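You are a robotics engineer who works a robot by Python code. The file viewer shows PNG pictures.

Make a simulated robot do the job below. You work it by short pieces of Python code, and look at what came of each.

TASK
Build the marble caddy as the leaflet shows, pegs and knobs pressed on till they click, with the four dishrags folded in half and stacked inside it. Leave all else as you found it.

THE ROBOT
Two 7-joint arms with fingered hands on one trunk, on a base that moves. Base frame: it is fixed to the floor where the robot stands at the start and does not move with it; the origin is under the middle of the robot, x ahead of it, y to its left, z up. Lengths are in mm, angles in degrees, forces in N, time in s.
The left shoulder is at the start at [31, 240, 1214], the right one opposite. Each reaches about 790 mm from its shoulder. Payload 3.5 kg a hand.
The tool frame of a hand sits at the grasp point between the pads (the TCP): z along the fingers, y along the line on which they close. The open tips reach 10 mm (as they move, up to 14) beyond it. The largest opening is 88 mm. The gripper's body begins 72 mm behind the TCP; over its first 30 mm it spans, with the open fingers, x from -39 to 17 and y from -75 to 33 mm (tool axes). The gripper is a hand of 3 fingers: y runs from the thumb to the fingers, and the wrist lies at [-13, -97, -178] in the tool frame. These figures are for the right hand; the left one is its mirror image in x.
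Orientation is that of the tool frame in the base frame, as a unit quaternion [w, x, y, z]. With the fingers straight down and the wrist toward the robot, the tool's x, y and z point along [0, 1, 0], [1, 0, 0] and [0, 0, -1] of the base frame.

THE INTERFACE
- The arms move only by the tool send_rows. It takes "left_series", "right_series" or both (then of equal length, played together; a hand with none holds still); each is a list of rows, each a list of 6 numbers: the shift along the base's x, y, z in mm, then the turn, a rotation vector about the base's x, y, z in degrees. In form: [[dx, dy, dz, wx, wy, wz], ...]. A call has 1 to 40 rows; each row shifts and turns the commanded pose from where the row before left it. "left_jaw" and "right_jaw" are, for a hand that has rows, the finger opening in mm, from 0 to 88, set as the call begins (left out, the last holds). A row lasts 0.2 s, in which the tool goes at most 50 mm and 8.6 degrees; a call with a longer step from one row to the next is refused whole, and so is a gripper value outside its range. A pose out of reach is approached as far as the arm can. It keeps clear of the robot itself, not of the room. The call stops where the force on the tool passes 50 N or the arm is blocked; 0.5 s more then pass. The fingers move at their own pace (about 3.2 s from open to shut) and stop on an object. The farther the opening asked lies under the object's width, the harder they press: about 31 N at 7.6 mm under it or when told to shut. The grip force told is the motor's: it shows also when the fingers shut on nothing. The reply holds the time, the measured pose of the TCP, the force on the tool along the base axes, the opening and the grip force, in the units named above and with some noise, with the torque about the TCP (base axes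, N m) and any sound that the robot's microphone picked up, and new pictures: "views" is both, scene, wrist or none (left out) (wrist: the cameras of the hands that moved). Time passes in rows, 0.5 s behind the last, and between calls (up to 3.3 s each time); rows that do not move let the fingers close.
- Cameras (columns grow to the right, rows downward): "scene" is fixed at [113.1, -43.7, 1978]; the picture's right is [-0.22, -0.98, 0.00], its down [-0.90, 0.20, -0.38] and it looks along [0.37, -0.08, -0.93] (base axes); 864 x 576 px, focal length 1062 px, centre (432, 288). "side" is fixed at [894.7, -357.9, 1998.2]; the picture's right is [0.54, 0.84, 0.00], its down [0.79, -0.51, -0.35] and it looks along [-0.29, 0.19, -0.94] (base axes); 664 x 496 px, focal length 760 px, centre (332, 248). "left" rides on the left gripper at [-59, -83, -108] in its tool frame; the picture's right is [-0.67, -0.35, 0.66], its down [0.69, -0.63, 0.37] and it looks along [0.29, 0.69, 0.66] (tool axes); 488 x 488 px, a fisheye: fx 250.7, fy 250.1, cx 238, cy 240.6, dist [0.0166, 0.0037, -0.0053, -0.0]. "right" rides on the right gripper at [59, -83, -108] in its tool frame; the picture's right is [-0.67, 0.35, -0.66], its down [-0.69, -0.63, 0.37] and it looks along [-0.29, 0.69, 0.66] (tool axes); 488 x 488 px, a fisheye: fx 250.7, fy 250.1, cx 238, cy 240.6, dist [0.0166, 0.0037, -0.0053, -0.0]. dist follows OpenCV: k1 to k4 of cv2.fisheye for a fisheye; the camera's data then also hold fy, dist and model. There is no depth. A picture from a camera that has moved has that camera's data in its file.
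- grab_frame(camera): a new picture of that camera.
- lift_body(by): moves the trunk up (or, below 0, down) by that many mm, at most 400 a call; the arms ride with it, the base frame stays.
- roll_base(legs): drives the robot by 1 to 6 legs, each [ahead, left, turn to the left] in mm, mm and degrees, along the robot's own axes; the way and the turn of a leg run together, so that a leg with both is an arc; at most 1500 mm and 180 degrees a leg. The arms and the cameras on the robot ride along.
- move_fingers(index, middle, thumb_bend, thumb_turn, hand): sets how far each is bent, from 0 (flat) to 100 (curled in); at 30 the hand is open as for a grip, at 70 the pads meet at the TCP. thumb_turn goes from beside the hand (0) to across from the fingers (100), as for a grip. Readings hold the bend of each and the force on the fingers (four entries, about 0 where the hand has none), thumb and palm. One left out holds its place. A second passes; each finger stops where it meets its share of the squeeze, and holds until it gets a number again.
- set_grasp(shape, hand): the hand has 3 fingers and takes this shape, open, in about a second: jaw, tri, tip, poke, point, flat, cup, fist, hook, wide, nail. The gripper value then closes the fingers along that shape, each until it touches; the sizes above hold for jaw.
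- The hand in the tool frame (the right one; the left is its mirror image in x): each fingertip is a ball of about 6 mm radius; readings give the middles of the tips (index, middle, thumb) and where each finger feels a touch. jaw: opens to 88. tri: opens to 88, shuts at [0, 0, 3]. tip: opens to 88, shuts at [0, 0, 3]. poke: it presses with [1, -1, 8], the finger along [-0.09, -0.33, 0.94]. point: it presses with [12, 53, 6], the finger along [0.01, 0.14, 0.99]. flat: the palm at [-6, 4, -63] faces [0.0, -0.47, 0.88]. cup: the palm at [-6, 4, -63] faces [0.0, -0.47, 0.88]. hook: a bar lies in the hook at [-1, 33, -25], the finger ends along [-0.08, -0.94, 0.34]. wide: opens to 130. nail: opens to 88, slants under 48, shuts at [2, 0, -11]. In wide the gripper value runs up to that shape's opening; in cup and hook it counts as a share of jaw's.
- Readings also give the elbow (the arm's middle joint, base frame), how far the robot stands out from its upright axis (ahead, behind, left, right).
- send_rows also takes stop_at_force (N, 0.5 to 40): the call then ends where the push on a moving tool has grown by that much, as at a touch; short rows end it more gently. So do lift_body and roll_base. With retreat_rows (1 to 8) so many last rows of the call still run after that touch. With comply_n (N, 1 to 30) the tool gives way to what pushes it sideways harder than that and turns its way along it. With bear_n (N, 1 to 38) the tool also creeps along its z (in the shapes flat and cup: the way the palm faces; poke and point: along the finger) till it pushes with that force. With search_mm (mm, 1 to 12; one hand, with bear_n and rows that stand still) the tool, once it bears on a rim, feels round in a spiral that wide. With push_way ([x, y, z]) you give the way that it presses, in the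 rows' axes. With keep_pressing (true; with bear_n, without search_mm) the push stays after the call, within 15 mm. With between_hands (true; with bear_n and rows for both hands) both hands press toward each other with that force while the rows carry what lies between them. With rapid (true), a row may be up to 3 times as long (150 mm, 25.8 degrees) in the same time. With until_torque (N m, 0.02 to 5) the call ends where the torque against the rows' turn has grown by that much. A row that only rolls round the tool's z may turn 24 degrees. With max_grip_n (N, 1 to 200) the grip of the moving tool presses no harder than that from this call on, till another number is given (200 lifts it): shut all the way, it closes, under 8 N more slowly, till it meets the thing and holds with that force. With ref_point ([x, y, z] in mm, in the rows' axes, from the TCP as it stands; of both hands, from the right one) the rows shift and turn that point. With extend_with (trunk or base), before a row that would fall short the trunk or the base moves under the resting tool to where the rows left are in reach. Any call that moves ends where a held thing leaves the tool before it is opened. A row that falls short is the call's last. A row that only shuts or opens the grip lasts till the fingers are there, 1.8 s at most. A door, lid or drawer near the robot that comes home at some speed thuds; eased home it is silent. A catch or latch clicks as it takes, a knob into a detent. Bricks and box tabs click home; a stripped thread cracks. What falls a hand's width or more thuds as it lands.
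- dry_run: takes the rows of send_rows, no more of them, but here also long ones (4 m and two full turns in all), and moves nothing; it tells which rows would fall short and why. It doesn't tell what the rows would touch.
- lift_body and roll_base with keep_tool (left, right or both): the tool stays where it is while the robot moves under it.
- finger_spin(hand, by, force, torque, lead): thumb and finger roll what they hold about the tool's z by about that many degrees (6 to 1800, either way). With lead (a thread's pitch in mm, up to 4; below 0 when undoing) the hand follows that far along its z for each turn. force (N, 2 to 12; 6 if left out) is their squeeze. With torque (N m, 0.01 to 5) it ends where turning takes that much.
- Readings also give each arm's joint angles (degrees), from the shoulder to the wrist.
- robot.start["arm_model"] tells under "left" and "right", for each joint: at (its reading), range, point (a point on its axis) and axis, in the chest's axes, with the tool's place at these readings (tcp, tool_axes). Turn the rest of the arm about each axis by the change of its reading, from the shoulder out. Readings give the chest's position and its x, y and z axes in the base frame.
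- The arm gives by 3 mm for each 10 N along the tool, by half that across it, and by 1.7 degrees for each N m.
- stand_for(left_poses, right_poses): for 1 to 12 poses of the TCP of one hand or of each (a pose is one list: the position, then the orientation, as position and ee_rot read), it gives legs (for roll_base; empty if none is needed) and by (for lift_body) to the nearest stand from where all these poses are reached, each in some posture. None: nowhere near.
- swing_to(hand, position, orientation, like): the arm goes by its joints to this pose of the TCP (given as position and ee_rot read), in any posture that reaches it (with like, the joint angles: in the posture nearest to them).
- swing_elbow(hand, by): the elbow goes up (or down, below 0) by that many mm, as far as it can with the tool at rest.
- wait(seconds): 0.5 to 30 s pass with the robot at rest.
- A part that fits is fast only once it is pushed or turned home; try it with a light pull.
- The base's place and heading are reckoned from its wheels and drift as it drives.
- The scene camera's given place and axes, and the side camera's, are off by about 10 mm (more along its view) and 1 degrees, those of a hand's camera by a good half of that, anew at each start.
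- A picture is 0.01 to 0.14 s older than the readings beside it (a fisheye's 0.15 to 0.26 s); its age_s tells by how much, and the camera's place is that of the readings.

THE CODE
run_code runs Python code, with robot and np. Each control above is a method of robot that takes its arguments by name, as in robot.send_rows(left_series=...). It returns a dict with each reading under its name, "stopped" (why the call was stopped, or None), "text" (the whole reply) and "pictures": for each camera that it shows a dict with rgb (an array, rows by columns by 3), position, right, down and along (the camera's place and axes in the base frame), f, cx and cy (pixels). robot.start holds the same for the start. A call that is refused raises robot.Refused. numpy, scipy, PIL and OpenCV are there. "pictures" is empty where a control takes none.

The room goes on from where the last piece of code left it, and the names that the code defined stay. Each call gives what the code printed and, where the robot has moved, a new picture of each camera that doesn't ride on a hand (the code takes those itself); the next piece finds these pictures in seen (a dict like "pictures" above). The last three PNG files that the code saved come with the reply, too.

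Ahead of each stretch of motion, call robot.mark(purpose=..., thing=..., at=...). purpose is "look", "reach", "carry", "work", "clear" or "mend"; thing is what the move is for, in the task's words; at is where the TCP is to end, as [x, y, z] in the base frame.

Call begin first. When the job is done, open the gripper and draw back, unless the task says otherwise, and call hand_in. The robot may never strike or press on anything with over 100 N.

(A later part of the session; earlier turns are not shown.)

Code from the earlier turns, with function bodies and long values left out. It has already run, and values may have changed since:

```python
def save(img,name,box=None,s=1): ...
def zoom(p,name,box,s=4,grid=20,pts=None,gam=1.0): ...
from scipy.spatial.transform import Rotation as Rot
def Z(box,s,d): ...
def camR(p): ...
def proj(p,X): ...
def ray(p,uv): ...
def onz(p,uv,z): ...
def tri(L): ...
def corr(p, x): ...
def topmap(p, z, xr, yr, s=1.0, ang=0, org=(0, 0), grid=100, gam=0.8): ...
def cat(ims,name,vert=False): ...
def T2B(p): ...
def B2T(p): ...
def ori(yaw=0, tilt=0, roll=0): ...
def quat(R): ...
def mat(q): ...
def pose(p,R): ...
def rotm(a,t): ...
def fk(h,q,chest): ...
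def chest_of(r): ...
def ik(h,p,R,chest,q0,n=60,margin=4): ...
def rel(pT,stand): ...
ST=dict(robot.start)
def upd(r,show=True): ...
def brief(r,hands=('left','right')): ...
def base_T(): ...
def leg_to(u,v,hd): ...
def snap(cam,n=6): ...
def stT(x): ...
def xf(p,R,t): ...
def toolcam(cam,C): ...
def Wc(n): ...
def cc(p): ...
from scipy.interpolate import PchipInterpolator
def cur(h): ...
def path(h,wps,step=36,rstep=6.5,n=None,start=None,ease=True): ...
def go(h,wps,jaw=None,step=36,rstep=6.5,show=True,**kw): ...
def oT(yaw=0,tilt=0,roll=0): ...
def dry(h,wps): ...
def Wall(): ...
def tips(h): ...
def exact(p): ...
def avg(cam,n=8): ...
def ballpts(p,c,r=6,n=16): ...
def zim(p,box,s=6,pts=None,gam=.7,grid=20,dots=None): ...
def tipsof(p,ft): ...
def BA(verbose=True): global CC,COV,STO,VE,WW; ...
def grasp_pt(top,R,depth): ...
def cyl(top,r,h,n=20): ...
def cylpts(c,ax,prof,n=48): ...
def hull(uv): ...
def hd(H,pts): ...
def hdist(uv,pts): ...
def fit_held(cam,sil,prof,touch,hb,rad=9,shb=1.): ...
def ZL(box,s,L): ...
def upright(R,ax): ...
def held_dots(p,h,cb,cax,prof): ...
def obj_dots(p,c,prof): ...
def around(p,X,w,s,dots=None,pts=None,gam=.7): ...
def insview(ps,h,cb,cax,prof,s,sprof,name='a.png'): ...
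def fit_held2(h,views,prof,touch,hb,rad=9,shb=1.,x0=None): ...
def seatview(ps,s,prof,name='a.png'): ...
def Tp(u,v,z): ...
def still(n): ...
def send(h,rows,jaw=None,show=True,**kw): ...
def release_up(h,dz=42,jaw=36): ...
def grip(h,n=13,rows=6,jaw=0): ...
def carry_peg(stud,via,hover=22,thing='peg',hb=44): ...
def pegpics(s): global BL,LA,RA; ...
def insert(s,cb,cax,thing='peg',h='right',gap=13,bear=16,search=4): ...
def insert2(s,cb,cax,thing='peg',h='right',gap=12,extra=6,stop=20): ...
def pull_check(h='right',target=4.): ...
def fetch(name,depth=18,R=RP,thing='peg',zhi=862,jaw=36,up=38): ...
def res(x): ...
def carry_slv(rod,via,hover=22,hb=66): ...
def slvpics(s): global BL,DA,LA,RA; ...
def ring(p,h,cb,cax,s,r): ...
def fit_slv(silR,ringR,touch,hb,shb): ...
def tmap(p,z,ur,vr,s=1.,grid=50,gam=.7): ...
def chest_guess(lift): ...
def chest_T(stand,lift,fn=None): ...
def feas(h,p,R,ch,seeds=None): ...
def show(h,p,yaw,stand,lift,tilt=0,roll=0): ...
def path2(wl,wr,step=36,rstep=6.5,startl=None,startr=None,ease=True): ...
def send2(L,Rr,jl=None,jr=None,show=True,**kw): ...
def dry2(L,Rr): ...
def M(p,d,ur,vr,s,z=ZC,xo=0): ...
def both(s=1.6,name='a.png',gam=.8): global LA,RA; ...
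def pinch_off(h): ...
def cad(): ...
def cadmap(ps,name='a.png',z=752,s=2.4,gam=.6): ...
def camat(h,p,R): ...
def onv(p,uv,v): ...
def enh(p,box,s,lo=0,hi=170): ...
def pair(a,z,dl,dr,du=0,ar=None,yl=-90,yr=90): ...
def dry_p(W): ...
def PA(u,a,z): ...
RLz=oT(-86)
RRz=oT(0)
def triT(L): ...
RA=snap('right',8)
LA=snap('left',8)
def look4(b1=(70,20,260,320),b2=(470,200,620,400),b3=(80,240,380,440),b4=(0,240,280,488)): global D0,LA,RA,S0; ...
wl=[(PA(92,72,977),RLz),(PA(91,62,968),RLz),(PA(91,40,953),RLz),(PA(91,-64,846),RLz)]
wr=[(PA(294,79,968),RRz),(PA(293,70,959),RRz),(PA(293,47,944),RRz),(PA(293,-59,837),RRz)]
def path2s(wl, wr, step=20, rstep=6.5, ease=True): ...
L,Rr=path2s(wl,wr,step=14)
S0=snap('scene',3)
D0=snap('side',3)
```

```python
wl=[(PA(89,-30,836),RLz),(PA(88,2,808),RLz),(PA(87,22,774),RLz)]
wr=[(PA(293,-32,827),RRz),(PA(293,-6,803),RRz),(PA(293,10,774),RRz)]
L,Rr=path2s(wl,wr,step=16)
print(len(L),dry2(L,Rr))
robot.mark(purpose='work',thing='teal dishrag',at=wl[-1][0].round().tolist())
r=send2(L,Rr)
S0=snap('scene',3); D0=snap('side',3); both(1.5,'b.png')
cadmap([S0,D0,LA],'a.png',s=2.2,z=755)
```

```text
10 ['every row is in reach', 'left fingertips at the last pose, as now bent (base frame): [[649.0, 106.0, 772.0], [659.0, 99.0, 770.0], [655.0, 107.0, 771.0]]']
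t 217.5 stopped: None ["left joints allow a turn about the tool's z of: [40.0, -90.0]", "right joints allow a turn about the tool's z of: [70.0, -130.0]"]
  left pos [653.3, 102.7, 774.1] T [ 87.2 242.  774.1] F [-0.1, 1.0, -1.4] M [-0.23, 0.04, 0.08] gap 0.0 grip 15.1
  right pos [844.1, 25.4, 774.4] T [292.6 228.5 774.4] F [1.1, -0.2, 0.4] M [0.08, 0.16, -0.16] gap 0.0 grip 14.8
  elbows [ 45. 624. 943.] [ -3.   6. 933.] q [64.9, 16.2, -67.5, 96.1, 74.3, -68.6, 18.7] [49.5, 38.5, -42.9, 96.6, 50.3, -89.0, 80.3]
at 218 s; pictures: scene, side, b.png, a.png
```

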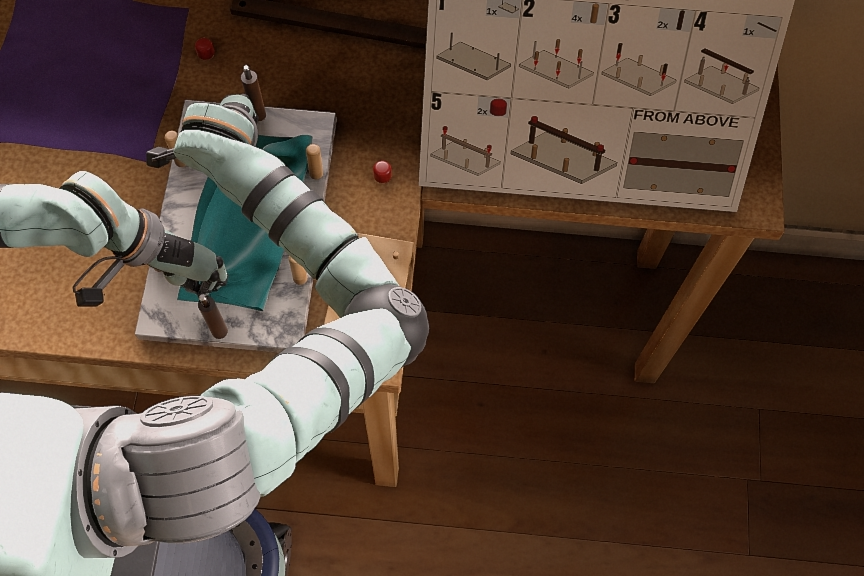

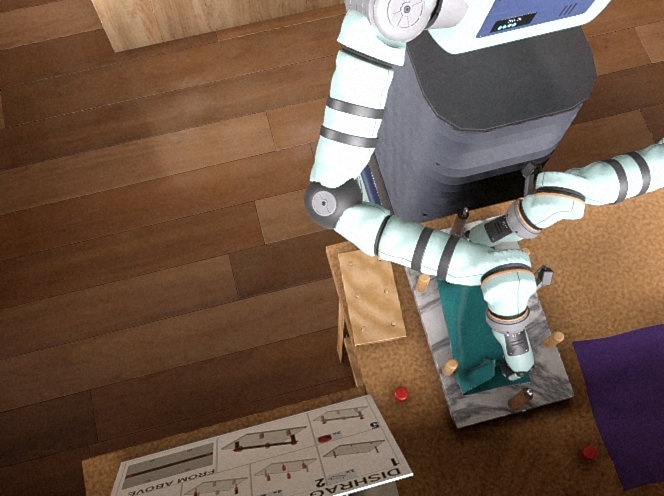

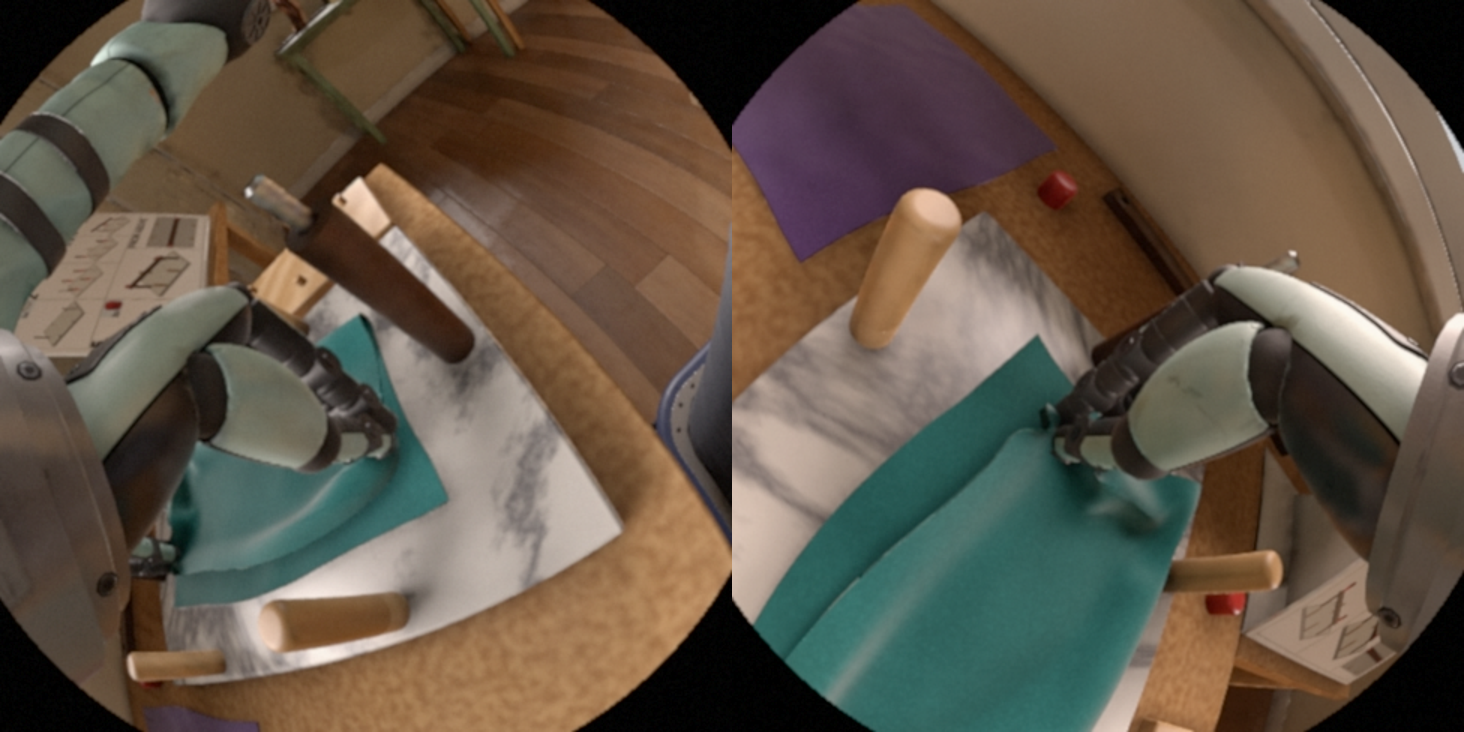

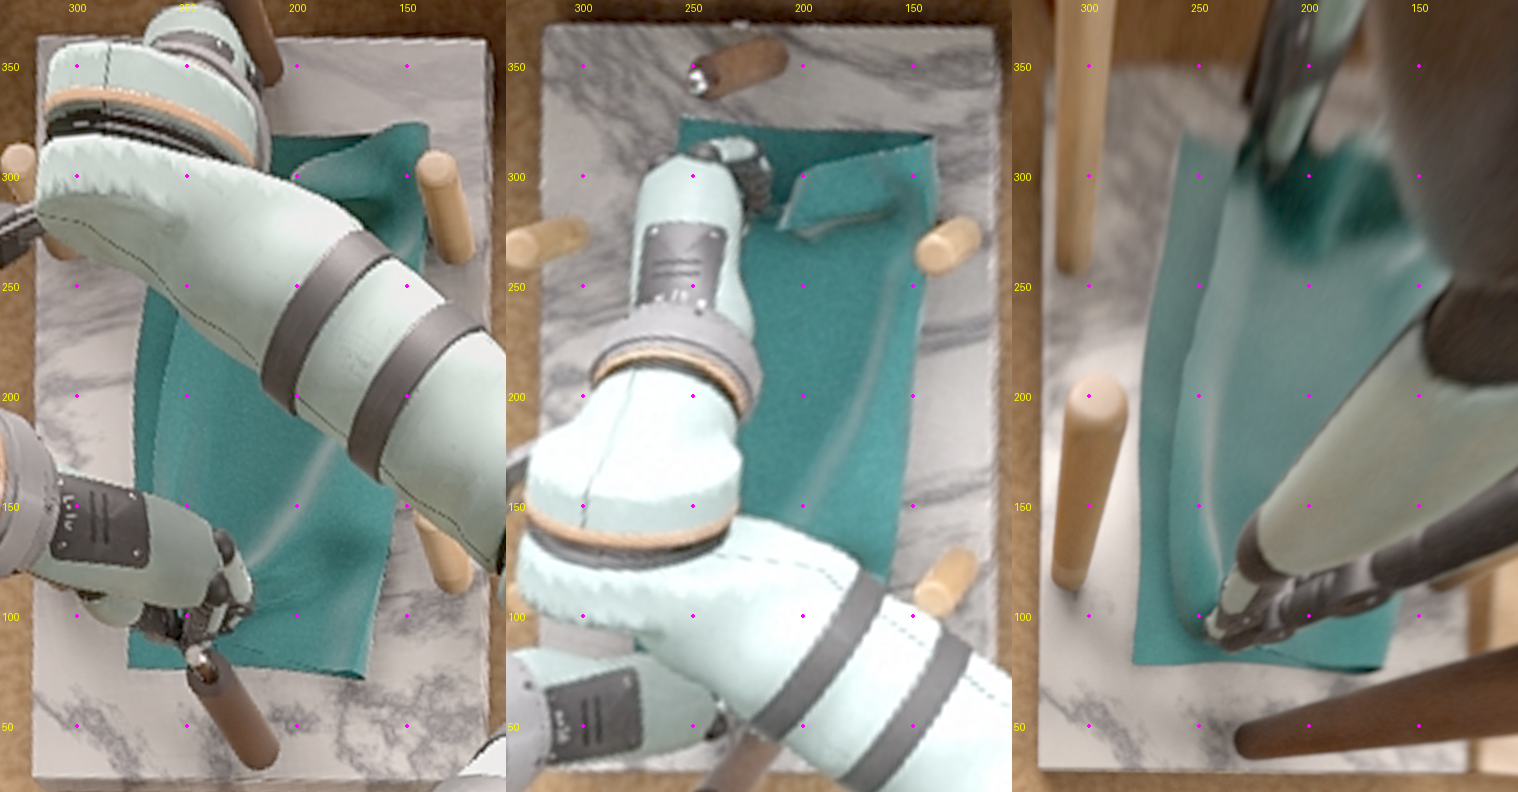

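```python
wl=[(PA(86,31,768),RLz)]
wr=[(PA(296,29,768),RRz)]
L,Rr=path2s(wl,wr,step=8)
r=send2(L,Rr)
S0=snap('scene',3); D0=snap('side',3); both(1.5,'b.png')
cadmap([S0,D0,LA],'a.png',s=2.2,z=755)
```

```text
t 218.6 stopped: None ["left joints allow a turn about the tool's z of: [40.0, -90.0]", "right joints allow a turn about the tool's z of: [70.0, -120.0]"]
  left pos [655.0, 111.1, 768.5] T [ 86.2 250.5 768.5] F [1.9, 1.0, -1.1] M [-0.34, 0.13, -0.1] gap 0.0 grip 15.1
  right pos [853.1, 42.0, 767.9] T [296.  247.1 767.9] F [-1.0, -0.2, -0.9] M [-0.13, 0.06, -0.15] gap 0.0 grip 14.9
  elbows [ 42. 632. 940.] [  3.  22. 929.] q [63.8, 17.5, -67.8, 97.2, 73.8, -68.0, 18.1] [50.5, 35.5, -43.8, 94.0, 48.9, -88.7, 80.9]
at 219 s; pictures: scene, side, b.png, a.png
```

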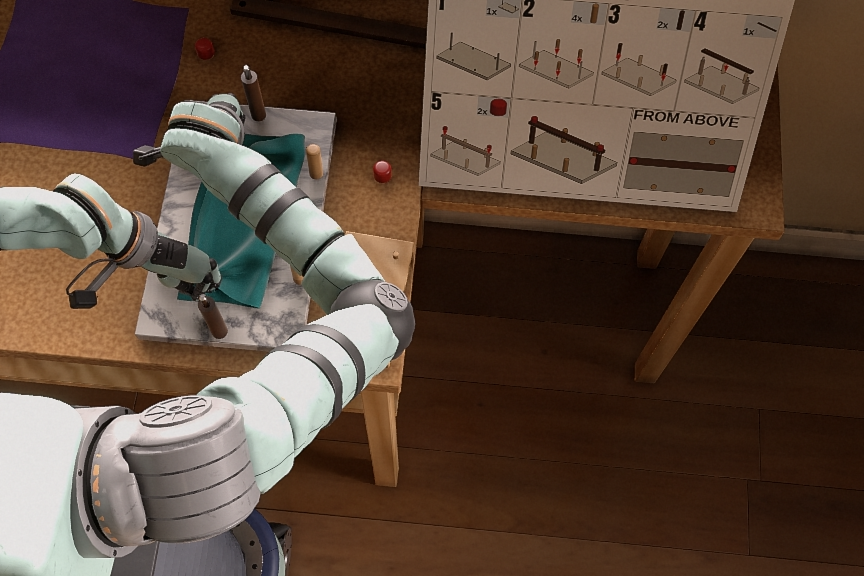

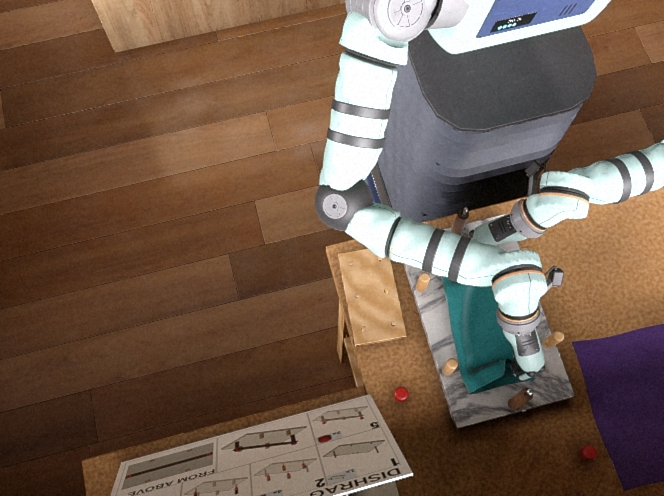

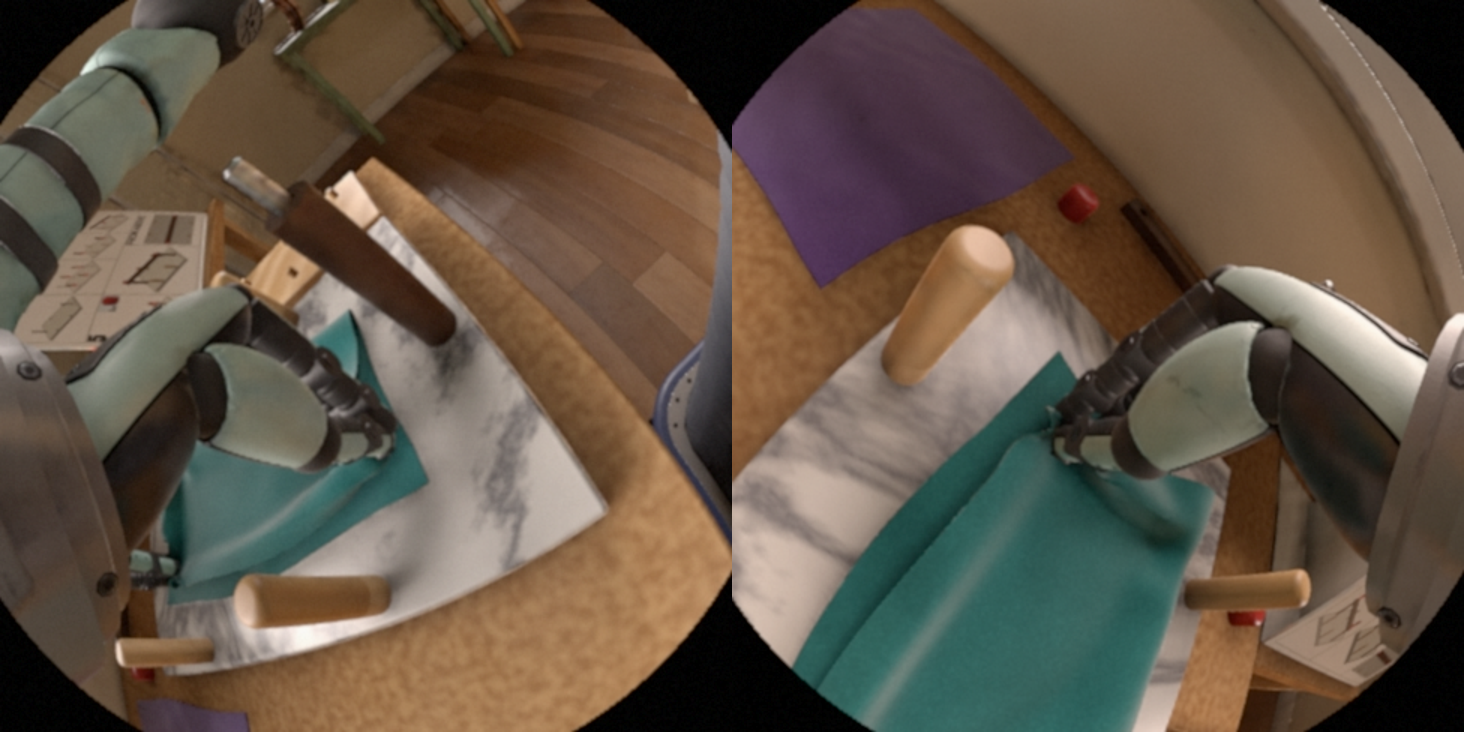

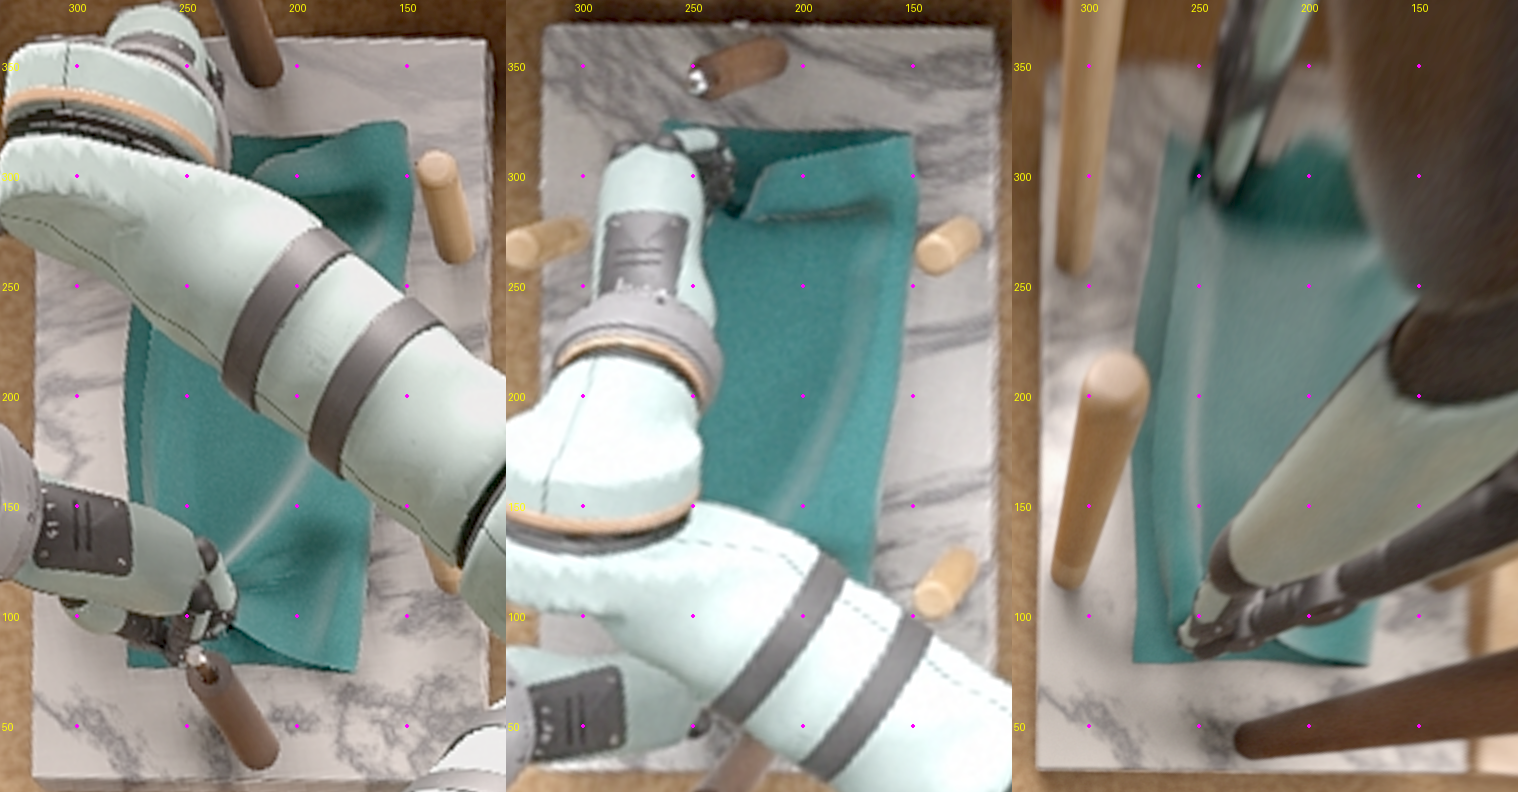

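```python
robot.mark(purpose='clear',thing='teal dishrag',at=PA(88,38,815).round().tolist())
wl=[(PA(85,35,766),RLz)]
wr=[(PA(303,30,766),RRz)]
L,Rr=path2s(wl,wr,step=2,ease=False); print(len(L))
L+=still(max(0,7-len(L))); Rr+=still(max(0,7-len(Rr)))
r=send2(L,Rr,34,34)
S0=snap('scene',3); D0=snap('side',3); both(1.5,'b.png')
cadmap([S0,D0,LA],'a.png',s=2.2,z=755)
```

```text
6
t 220.1 stopped: None ["left joints allow a turn about the tool's z of: [40.0, -90.0]", "right joints allow a turn about the tool's z of: [80.0, -120.0]"]
  left pos [655.7, 114.9, 766.0] T [ 85.7 254.4 766. ] F [-0.6, 1.5, -1.1] M [-0.31, 0.03, 0.13] gap 33.7 grip 0.0
  right pos [860.4, 41.2, 766.4] T [303.2 248.7 766.4] F [-0.2, 0.1, -1.4] M [-0.27, -0.01, -0.13] gap 34.7 grip 0.0
  elbows [ 41. 636. 939.] [  8.  26. 932.] q [63.3, 18.1, -67.8, 97.7, 73.7, -67.8, 17.8] [51.7, 34.8, -44.1, 91.5, 49.4, -87.8, 79.1]
at 220 s; pictures: scene, side, b.png, a.png
```

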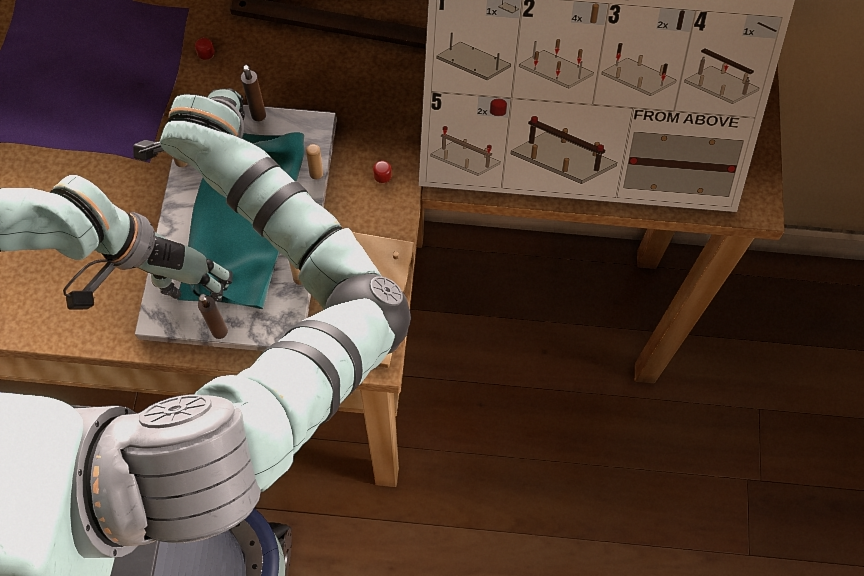

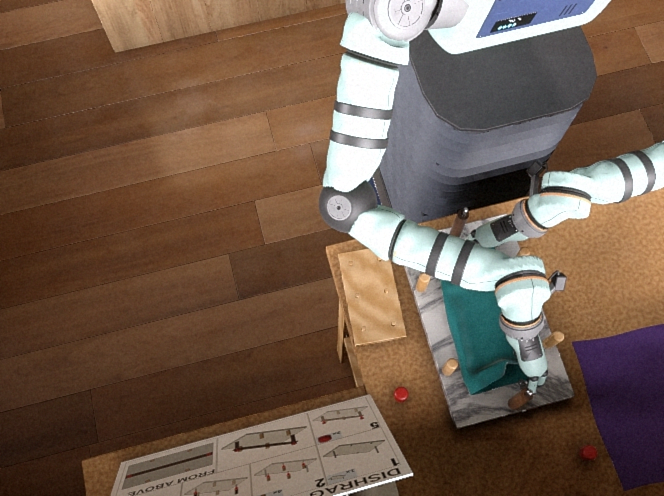

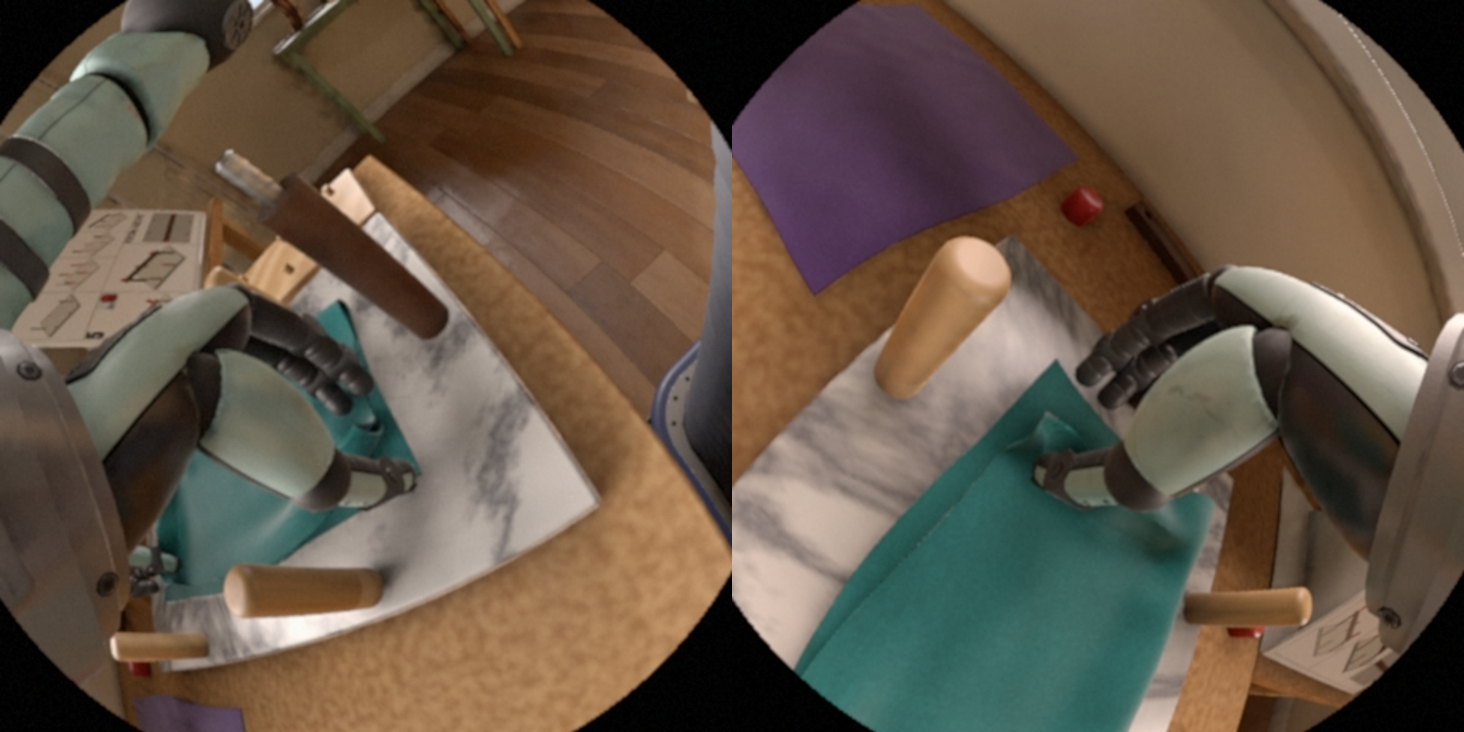

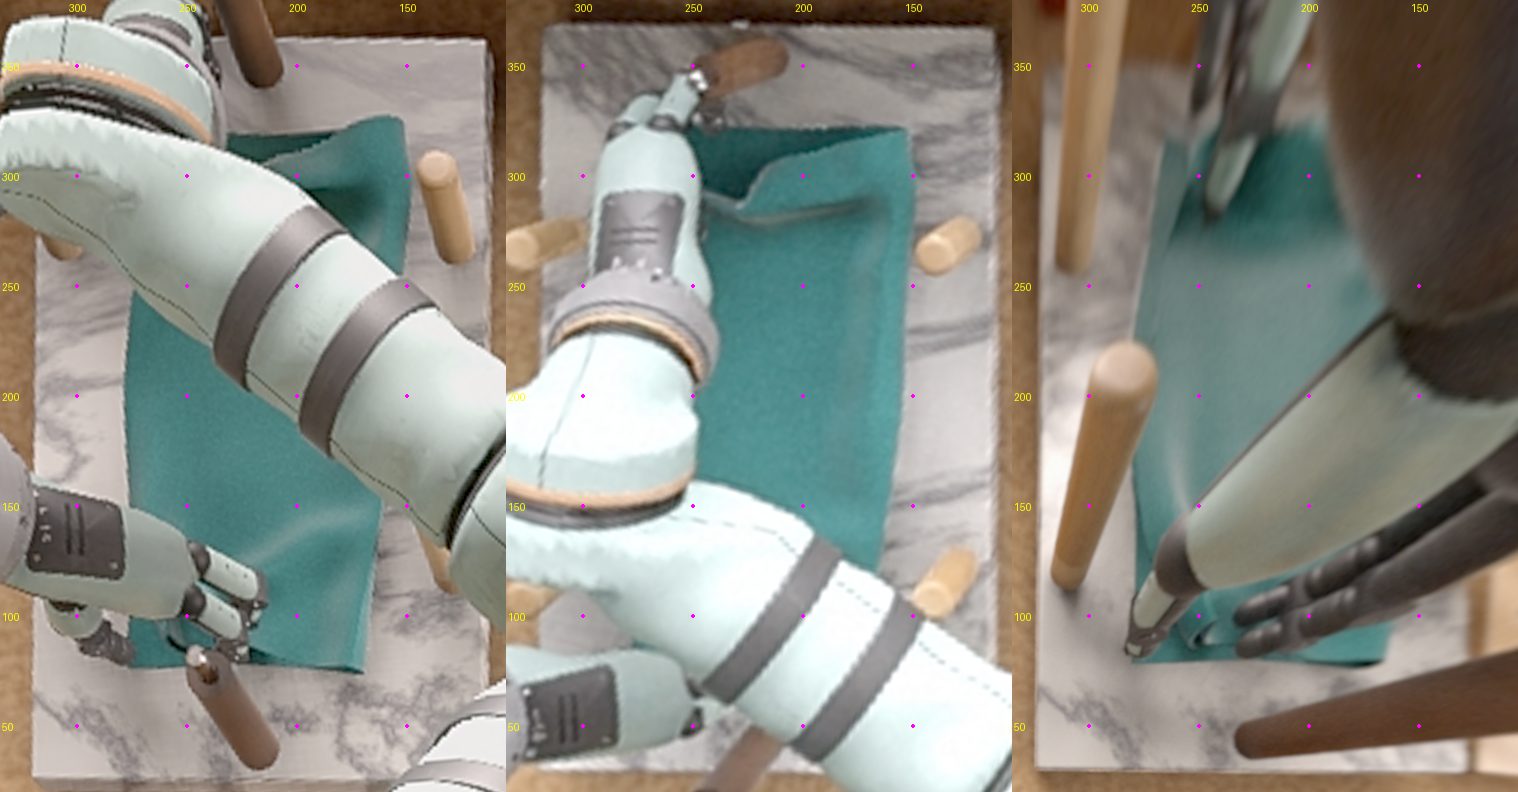

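```python
RA=snap('right',8); LA=snap('left',8)
cat([zim(LA,(190,190,300,345),5.5,grid=10,gam=.6),zim(RA,(160,225,330,380),5.5,grid=10,gam=.6)],'a.png')
cat([tmap(LA,757,(60,150),(190,300),7,grid=10,gam=.6),tmap(RA,757,(250,340),(190,300),7,grid=10,gam=.6)],'b.png')
print(ST['left_fingertips'],ST['right_fingertips'])
```

```text
[[-4.4, 23.0, 3.1], [9.8, 22.8, 2.5], [0.1, -24.0, 3.2]] [[4.8, 22.4, 3.0], [-8.0, 22.8, 3.3], [0.5, -23.1, 2.1]]
at 220 s; pictures: a.png, b.png
```

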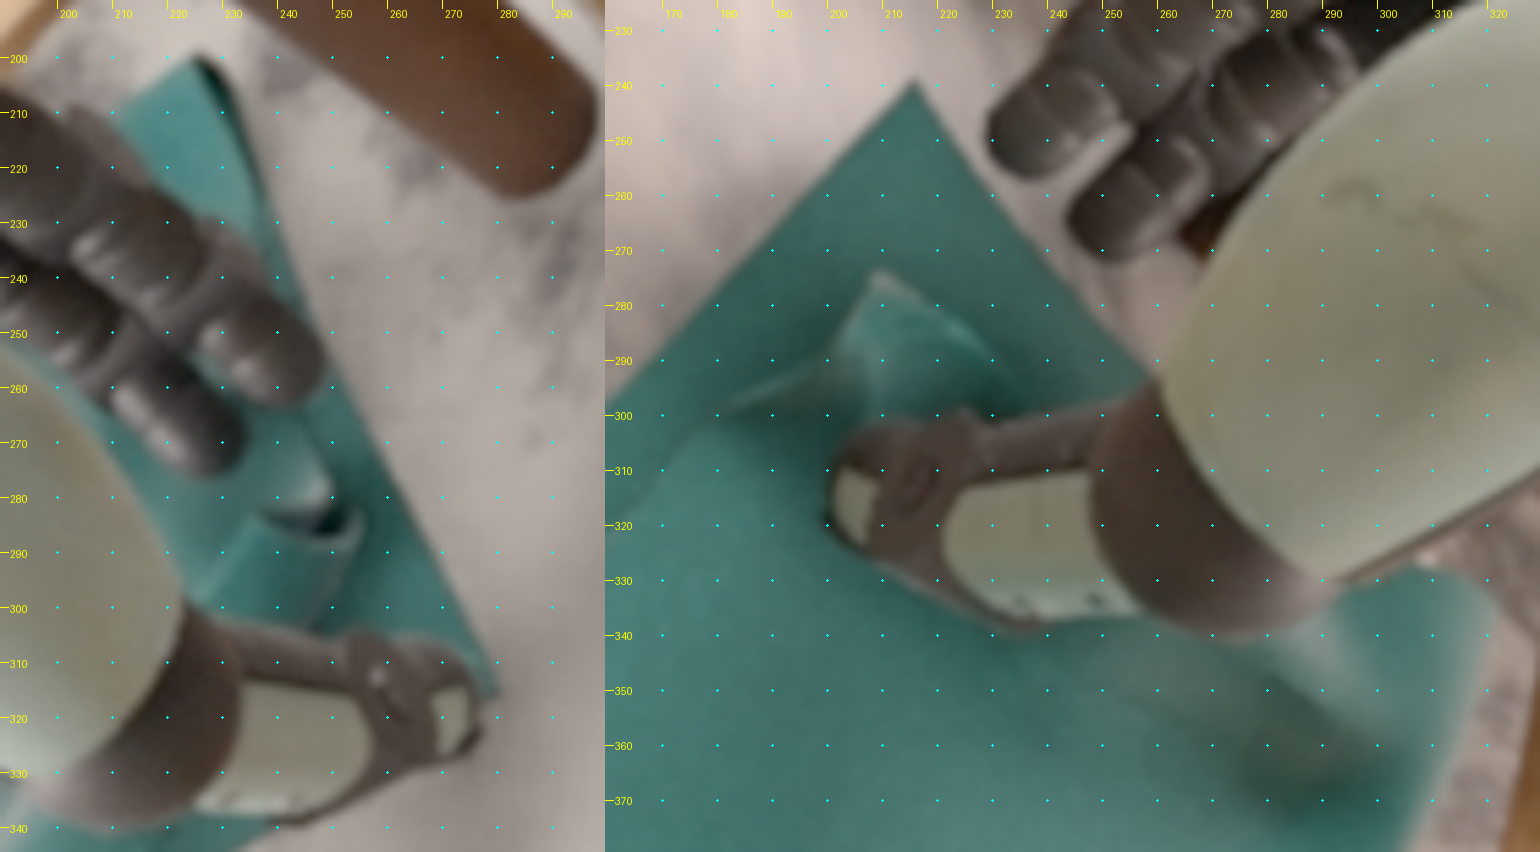

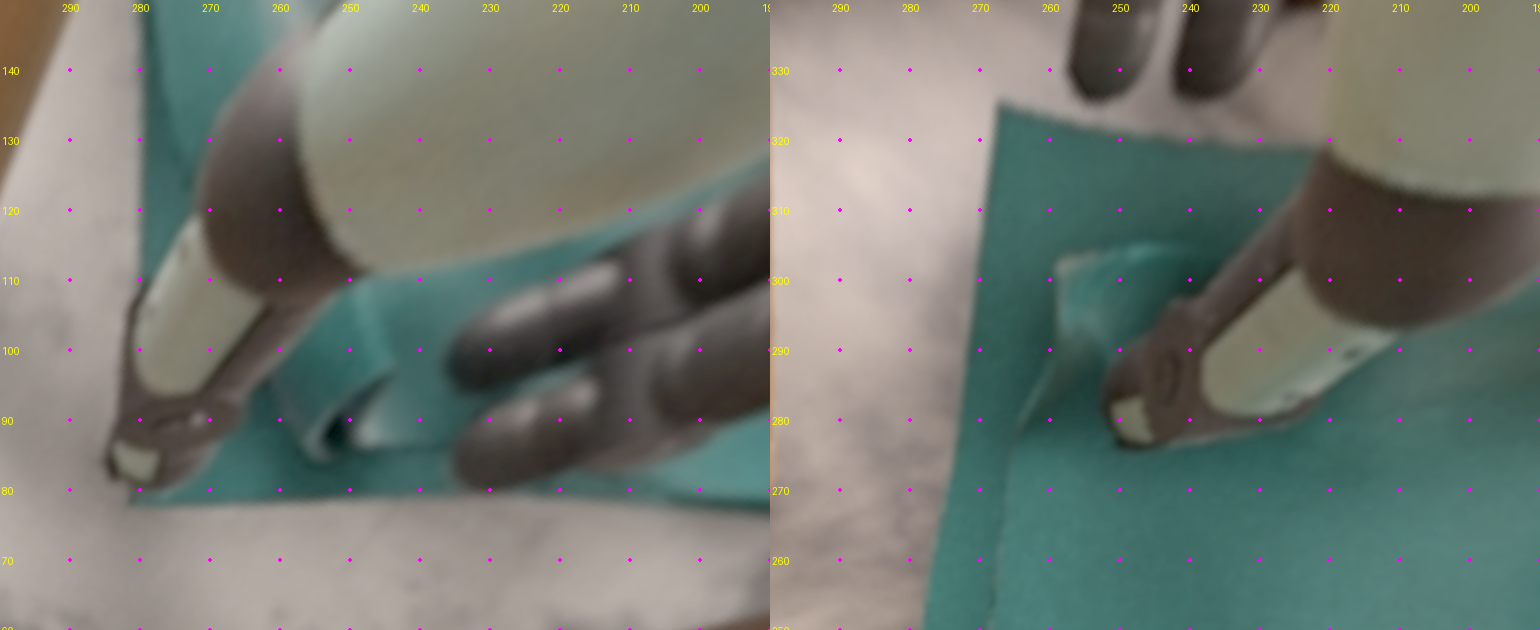

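```python
robot.mark(purpose='work',thing='teal dishrag',at=PA(86,68,765).round().tolist())
wl=[(PA(86,42,764.5),RLz),(PA(85,68,764.5),RLz)]
wr=[(PA(308,35,764.5),RRz),(PA(331,37,764.5),RRz)]
L,Rr=path2s(wl,wr,step=6); print(len(L))
r=send2(L,Rr,16,16,stop_at_force=10)
S0=snap('scene',3); D0=snap('side',3); both(1.5,'b.png')
cadmap([S0,D0,LA],'a.png',s=2.2,z=755)
```

```text
8
t 222.2 stopped: None ["left joints allow a turn about the tool's z of: [60.0, -90.0]", "right joints allow a turn about the tool's z of: [90.0, -100.0]"]
  left pos [665.6, 146.8, 764.4] T [ 85.  287.8 764.4] F [0.8, 1.0, -1.1] M [-0.25, 0.17, -0.07] gap 16.7 grip 0.0
  right pos [889.4, 37.6, 764.4] T [331.8 254.4 764.4] F [0.7, 0.8, -0.4] M [-0.24, 0.12, -0.2] gap 16.3 grip 0.1
  elbows [ 36. 669. 938.] [ 22.  45. 938.] q [61.2, 24.0, -67.5, 103.1, 74.3, -67.4, 16.8] [55.2, 31.9, -44.3, 83.2, 48.3, -83.5, 75.7]
at 222 s; pictures: scene, side, b.png, a.png
```

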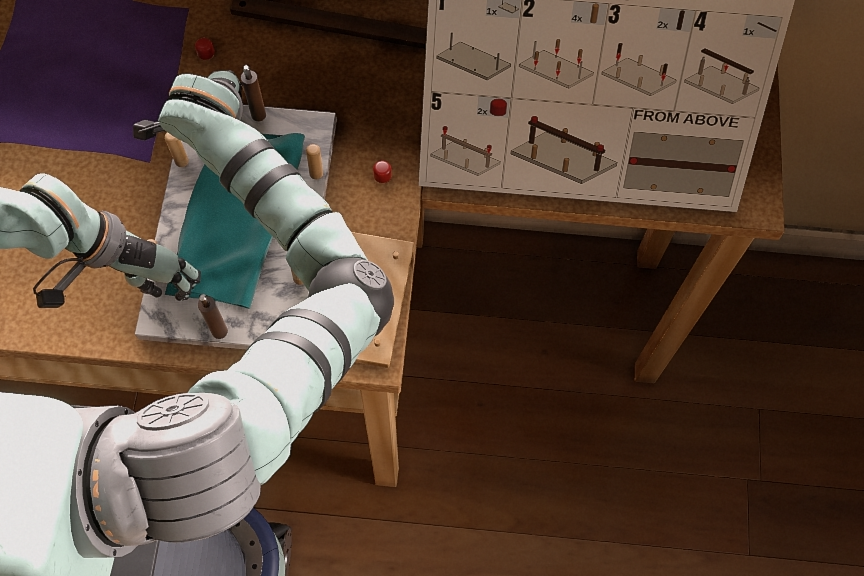

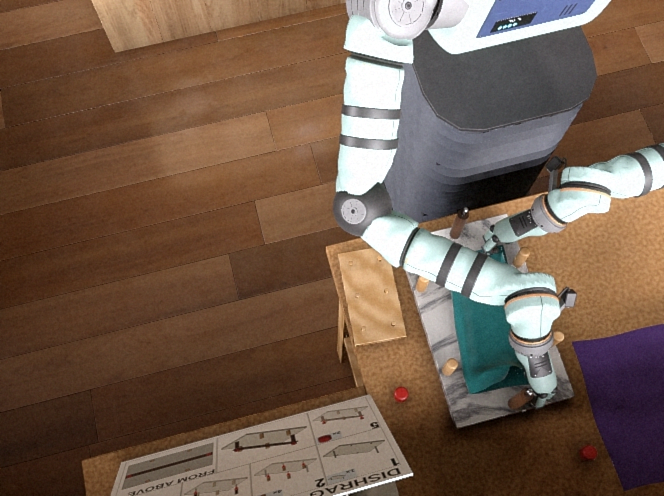

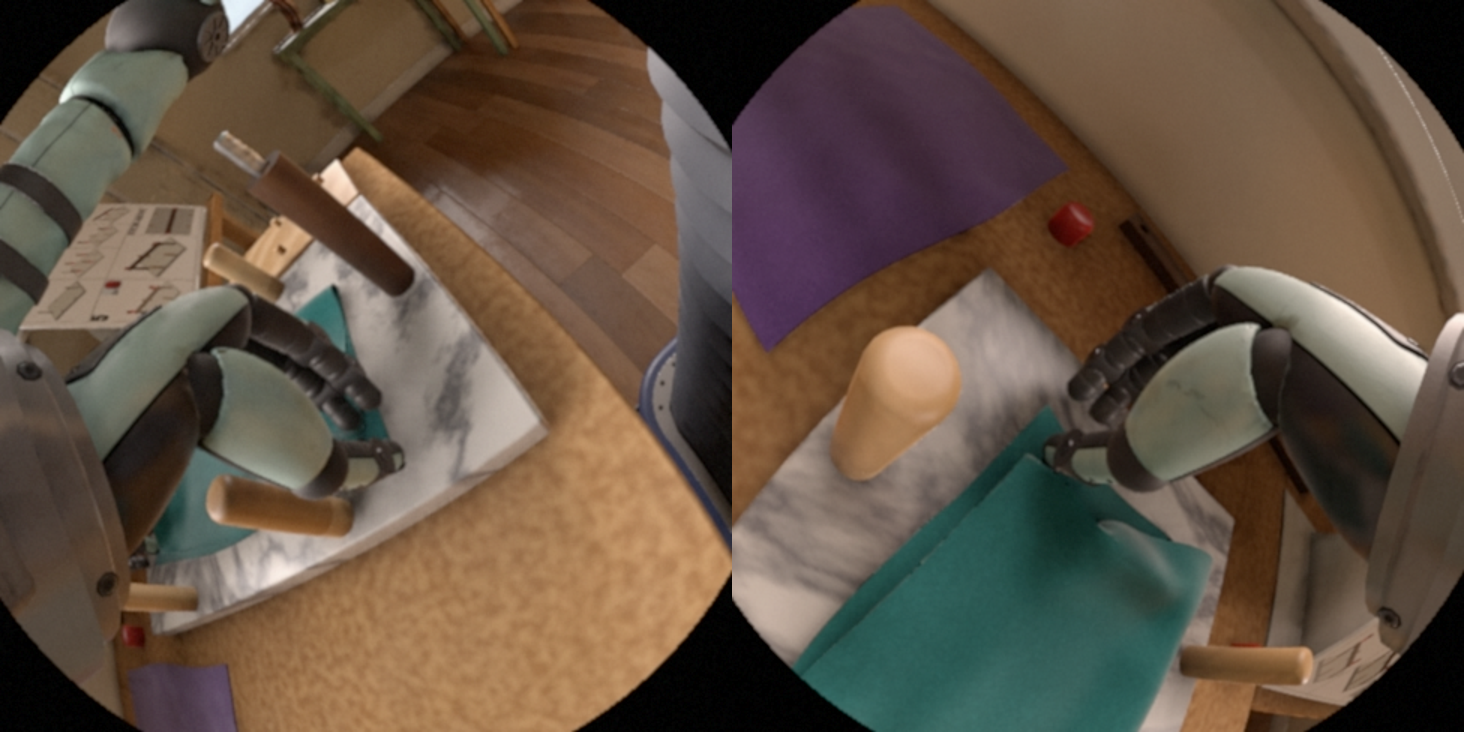

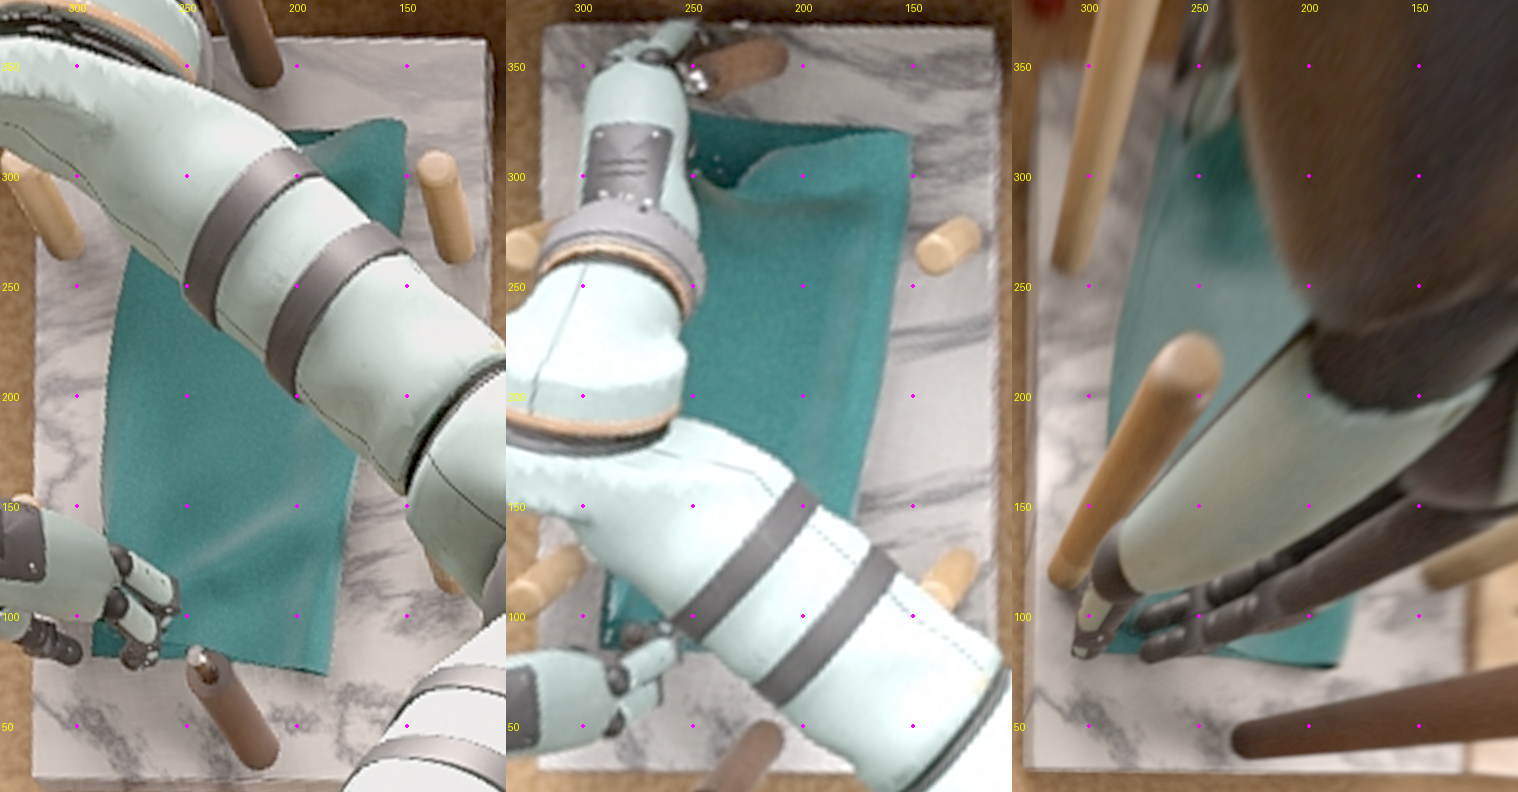

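```python
st=(-285.5,383.4,0.1)
print([ (j['range']) for j in robot.start['arm_model']['right']['joints']] if 'joints' in robot.start['arm_model']['right'] else robot.start['arm_model']['right'])
for yaw in (-45,-60,-75,-90):
    for p in [(85,285,990),(85,155,850),(85,255,765)]:
        print('near',yaw,p,show('right',np.array(p,float),yaw,st,-100))
for p in [(305,285,990),(305,155,850),(305,255,765)]:
    print('far',p,show('left',np.array(p,float),-90,st,-100))
for yaw in (30,45,60,90):
    for p in [(85,155,990),(85,285,850),(85,180,765)]:
        print('near',yaw,p,show('left',np.array(p,float),yaw,st,-100))
```

```text
{'at': [18.98, -7.66, -7.46, 121.73, 30.04, -123.87, 49.66], 'range': [[-66.0, 170.0], [-23.0, 147.0], [-147.0, 147.0], [2.0, 144.0], [-164.0, 164.0], [-164.0, 164.0], [-172.0, 172.0]], 'point': [[38.3, -173.4, 1.0], [44.7, -240.4, 2.1], [71.5, -227.0, -83.2], [160.6, -189.4, -272.7], [239.1, -172.1, -220.3], [360.8, -150.4, -70.3], [397.0, -150.4, -111.7]], 'axis': [[-0.0004, -0.9554, 0.2953], [-0.9452, -0.0961, -0.3121], [0.2964, 0.1482, -0.9435], [0.2584, -0.9635, -0.0701], [0.6261, 0.1118, 0.7717], [0.8258, -0.5608, 0.0593], [0.6591, -0.0009, -0.7521]], 'slides': [False, False, False, False, False, False, False], 'tcp': [470.5, -137.9, -240.6], 'tool_axes': [[0.0004, 1.0, -0.0008], [0.9973, -0.0004, 0.0738], [0.0738, -0.0008, -0.9973]]}
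near -45 (85, 285, 990) r e=69 q=[18, -19, -37, 139, 1, -160, 100] elb=[-140, 263, 845]
near -45 (85, 155, 850) r e=5 q=[4, -19, -9, 140, 0, -134, 72] elb=[-194, 246, 830]
near -45 (85, 255, 765) r e=0 q=[9, 6, -39, 124, 34, -157, 138] elb=[-173, 132, 813]
near -60 (85, 285, 990) r e=0 q=[161, 22, -133, 127, 140, -65, 167] elb=[-67, 231, 1406]
near -60 (85, 155, 850) r e=0 q=[7, -19, -11, 137, -2, -144, 91] elb=[-183, 247, 831]
near -60 (85, 255, 765) r e=0 q=[6, -6, -34, 118, 22, -159, 141] elb=[-189, 191, 815]
near -75 (85, 285, 990) r e=0 q=[162, 17, -136, 121, 155, -68, 168] elb=[-71, 255, 1400]
near -75 (85, 155, 850) r e=0 q=[11, -19, -10, 132, 4, -160, 116] elb=[-164, 249, 834]
near -75 (85, 255, 765) r e=0 q=[4, -17, -27, 113, 8, -156, 143] elb=[-196, 245, 829]
near -90 (85, 285, 990) r e=27 q=[162, 18, -141, 121, 160, -64, 168] elb=[-69, 252, 1400]
near -90 (85, 155, 850) r e=22 q=[10, -19, -10, 128, 1, -160, 129] elb=[-167, 248, 833]
near -90 (85, 255, 765) r e=18 q=[5, -19, -24, 110, 9, -160, 158] elb=[-195, 253, 832]
far (305, 285, 990) l e=0 q=[89, 9, -39, 43, 114, -96, -16] elb=[98, 556, 1103]
far (305, 155, 850) l e=39 q=[82, -16, -17, 23, 71, -73, -33] elb=[43, 439, 1084]
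far (305, 255, 765) l e=16 q=[73, -10, -19, 21, 77, -74, -47] elb=[58, 478, 1045]
near 30 (85, 155, 990) l e=0 q=[143, -14, -100, 62, 144, -102, 156] elb=[-42, 386, 1265]
near 30 (85, 285, 850) l e=26 q=[27, -19, -53, 102, 34, -160, 141] elb=[-111, 494, 859]
near 30 (85, 180, 765) l e=16 q=[83, -19, -88, 61, 88, -119, 168] elb=[20, 435, 1025]
near 45 (85, 155, 990) l e=2 q=[142, -19, -102, 50, 156, -114, 168] elb=[-51, 370, 1242]
near 45 (85, 285, 850) l e=51 q=[25, -19, -52, 100, 31, -160, 152] elb=[-119, 495, 855]
near 45 (85, 180, 765) l e=47 q=[111, -19, -114, 62, 123, -87, 168] elb=[25, 415, 1091]
near 60 (85, 155, 990) l e=41 q=[142, -18, -106, 49, 160, -109, 168] elb=[-47, 373, 1243]
near 60 (85, 285, 850) l e=76 q=[23, -19, -52, 99, 29, -160, 164] elb=[-127, 497, 852]
near 60 (85, 180, 765) l e=67 q=[119, -19, -122, 62, 140, -77, 168] elb=[21, 407, 1122]
near 90 (85, 155, 990) l e=196 q=[122, -19, -74, 12, 160, -160, 168] elb=[-5, 386, 1186]
near 90 (85, 285, 850) l e=136 q=[14, -19, -48, 106, 22, -160, 168] elb=[-162, 502, 841]
near 90 (85, 180, 765) l e=184 q=[25, -19, -47, 90, 43, -160, 168] elb=[-115, 496, 856]
at 222 s; pictures: none, as the robot has not moved
```

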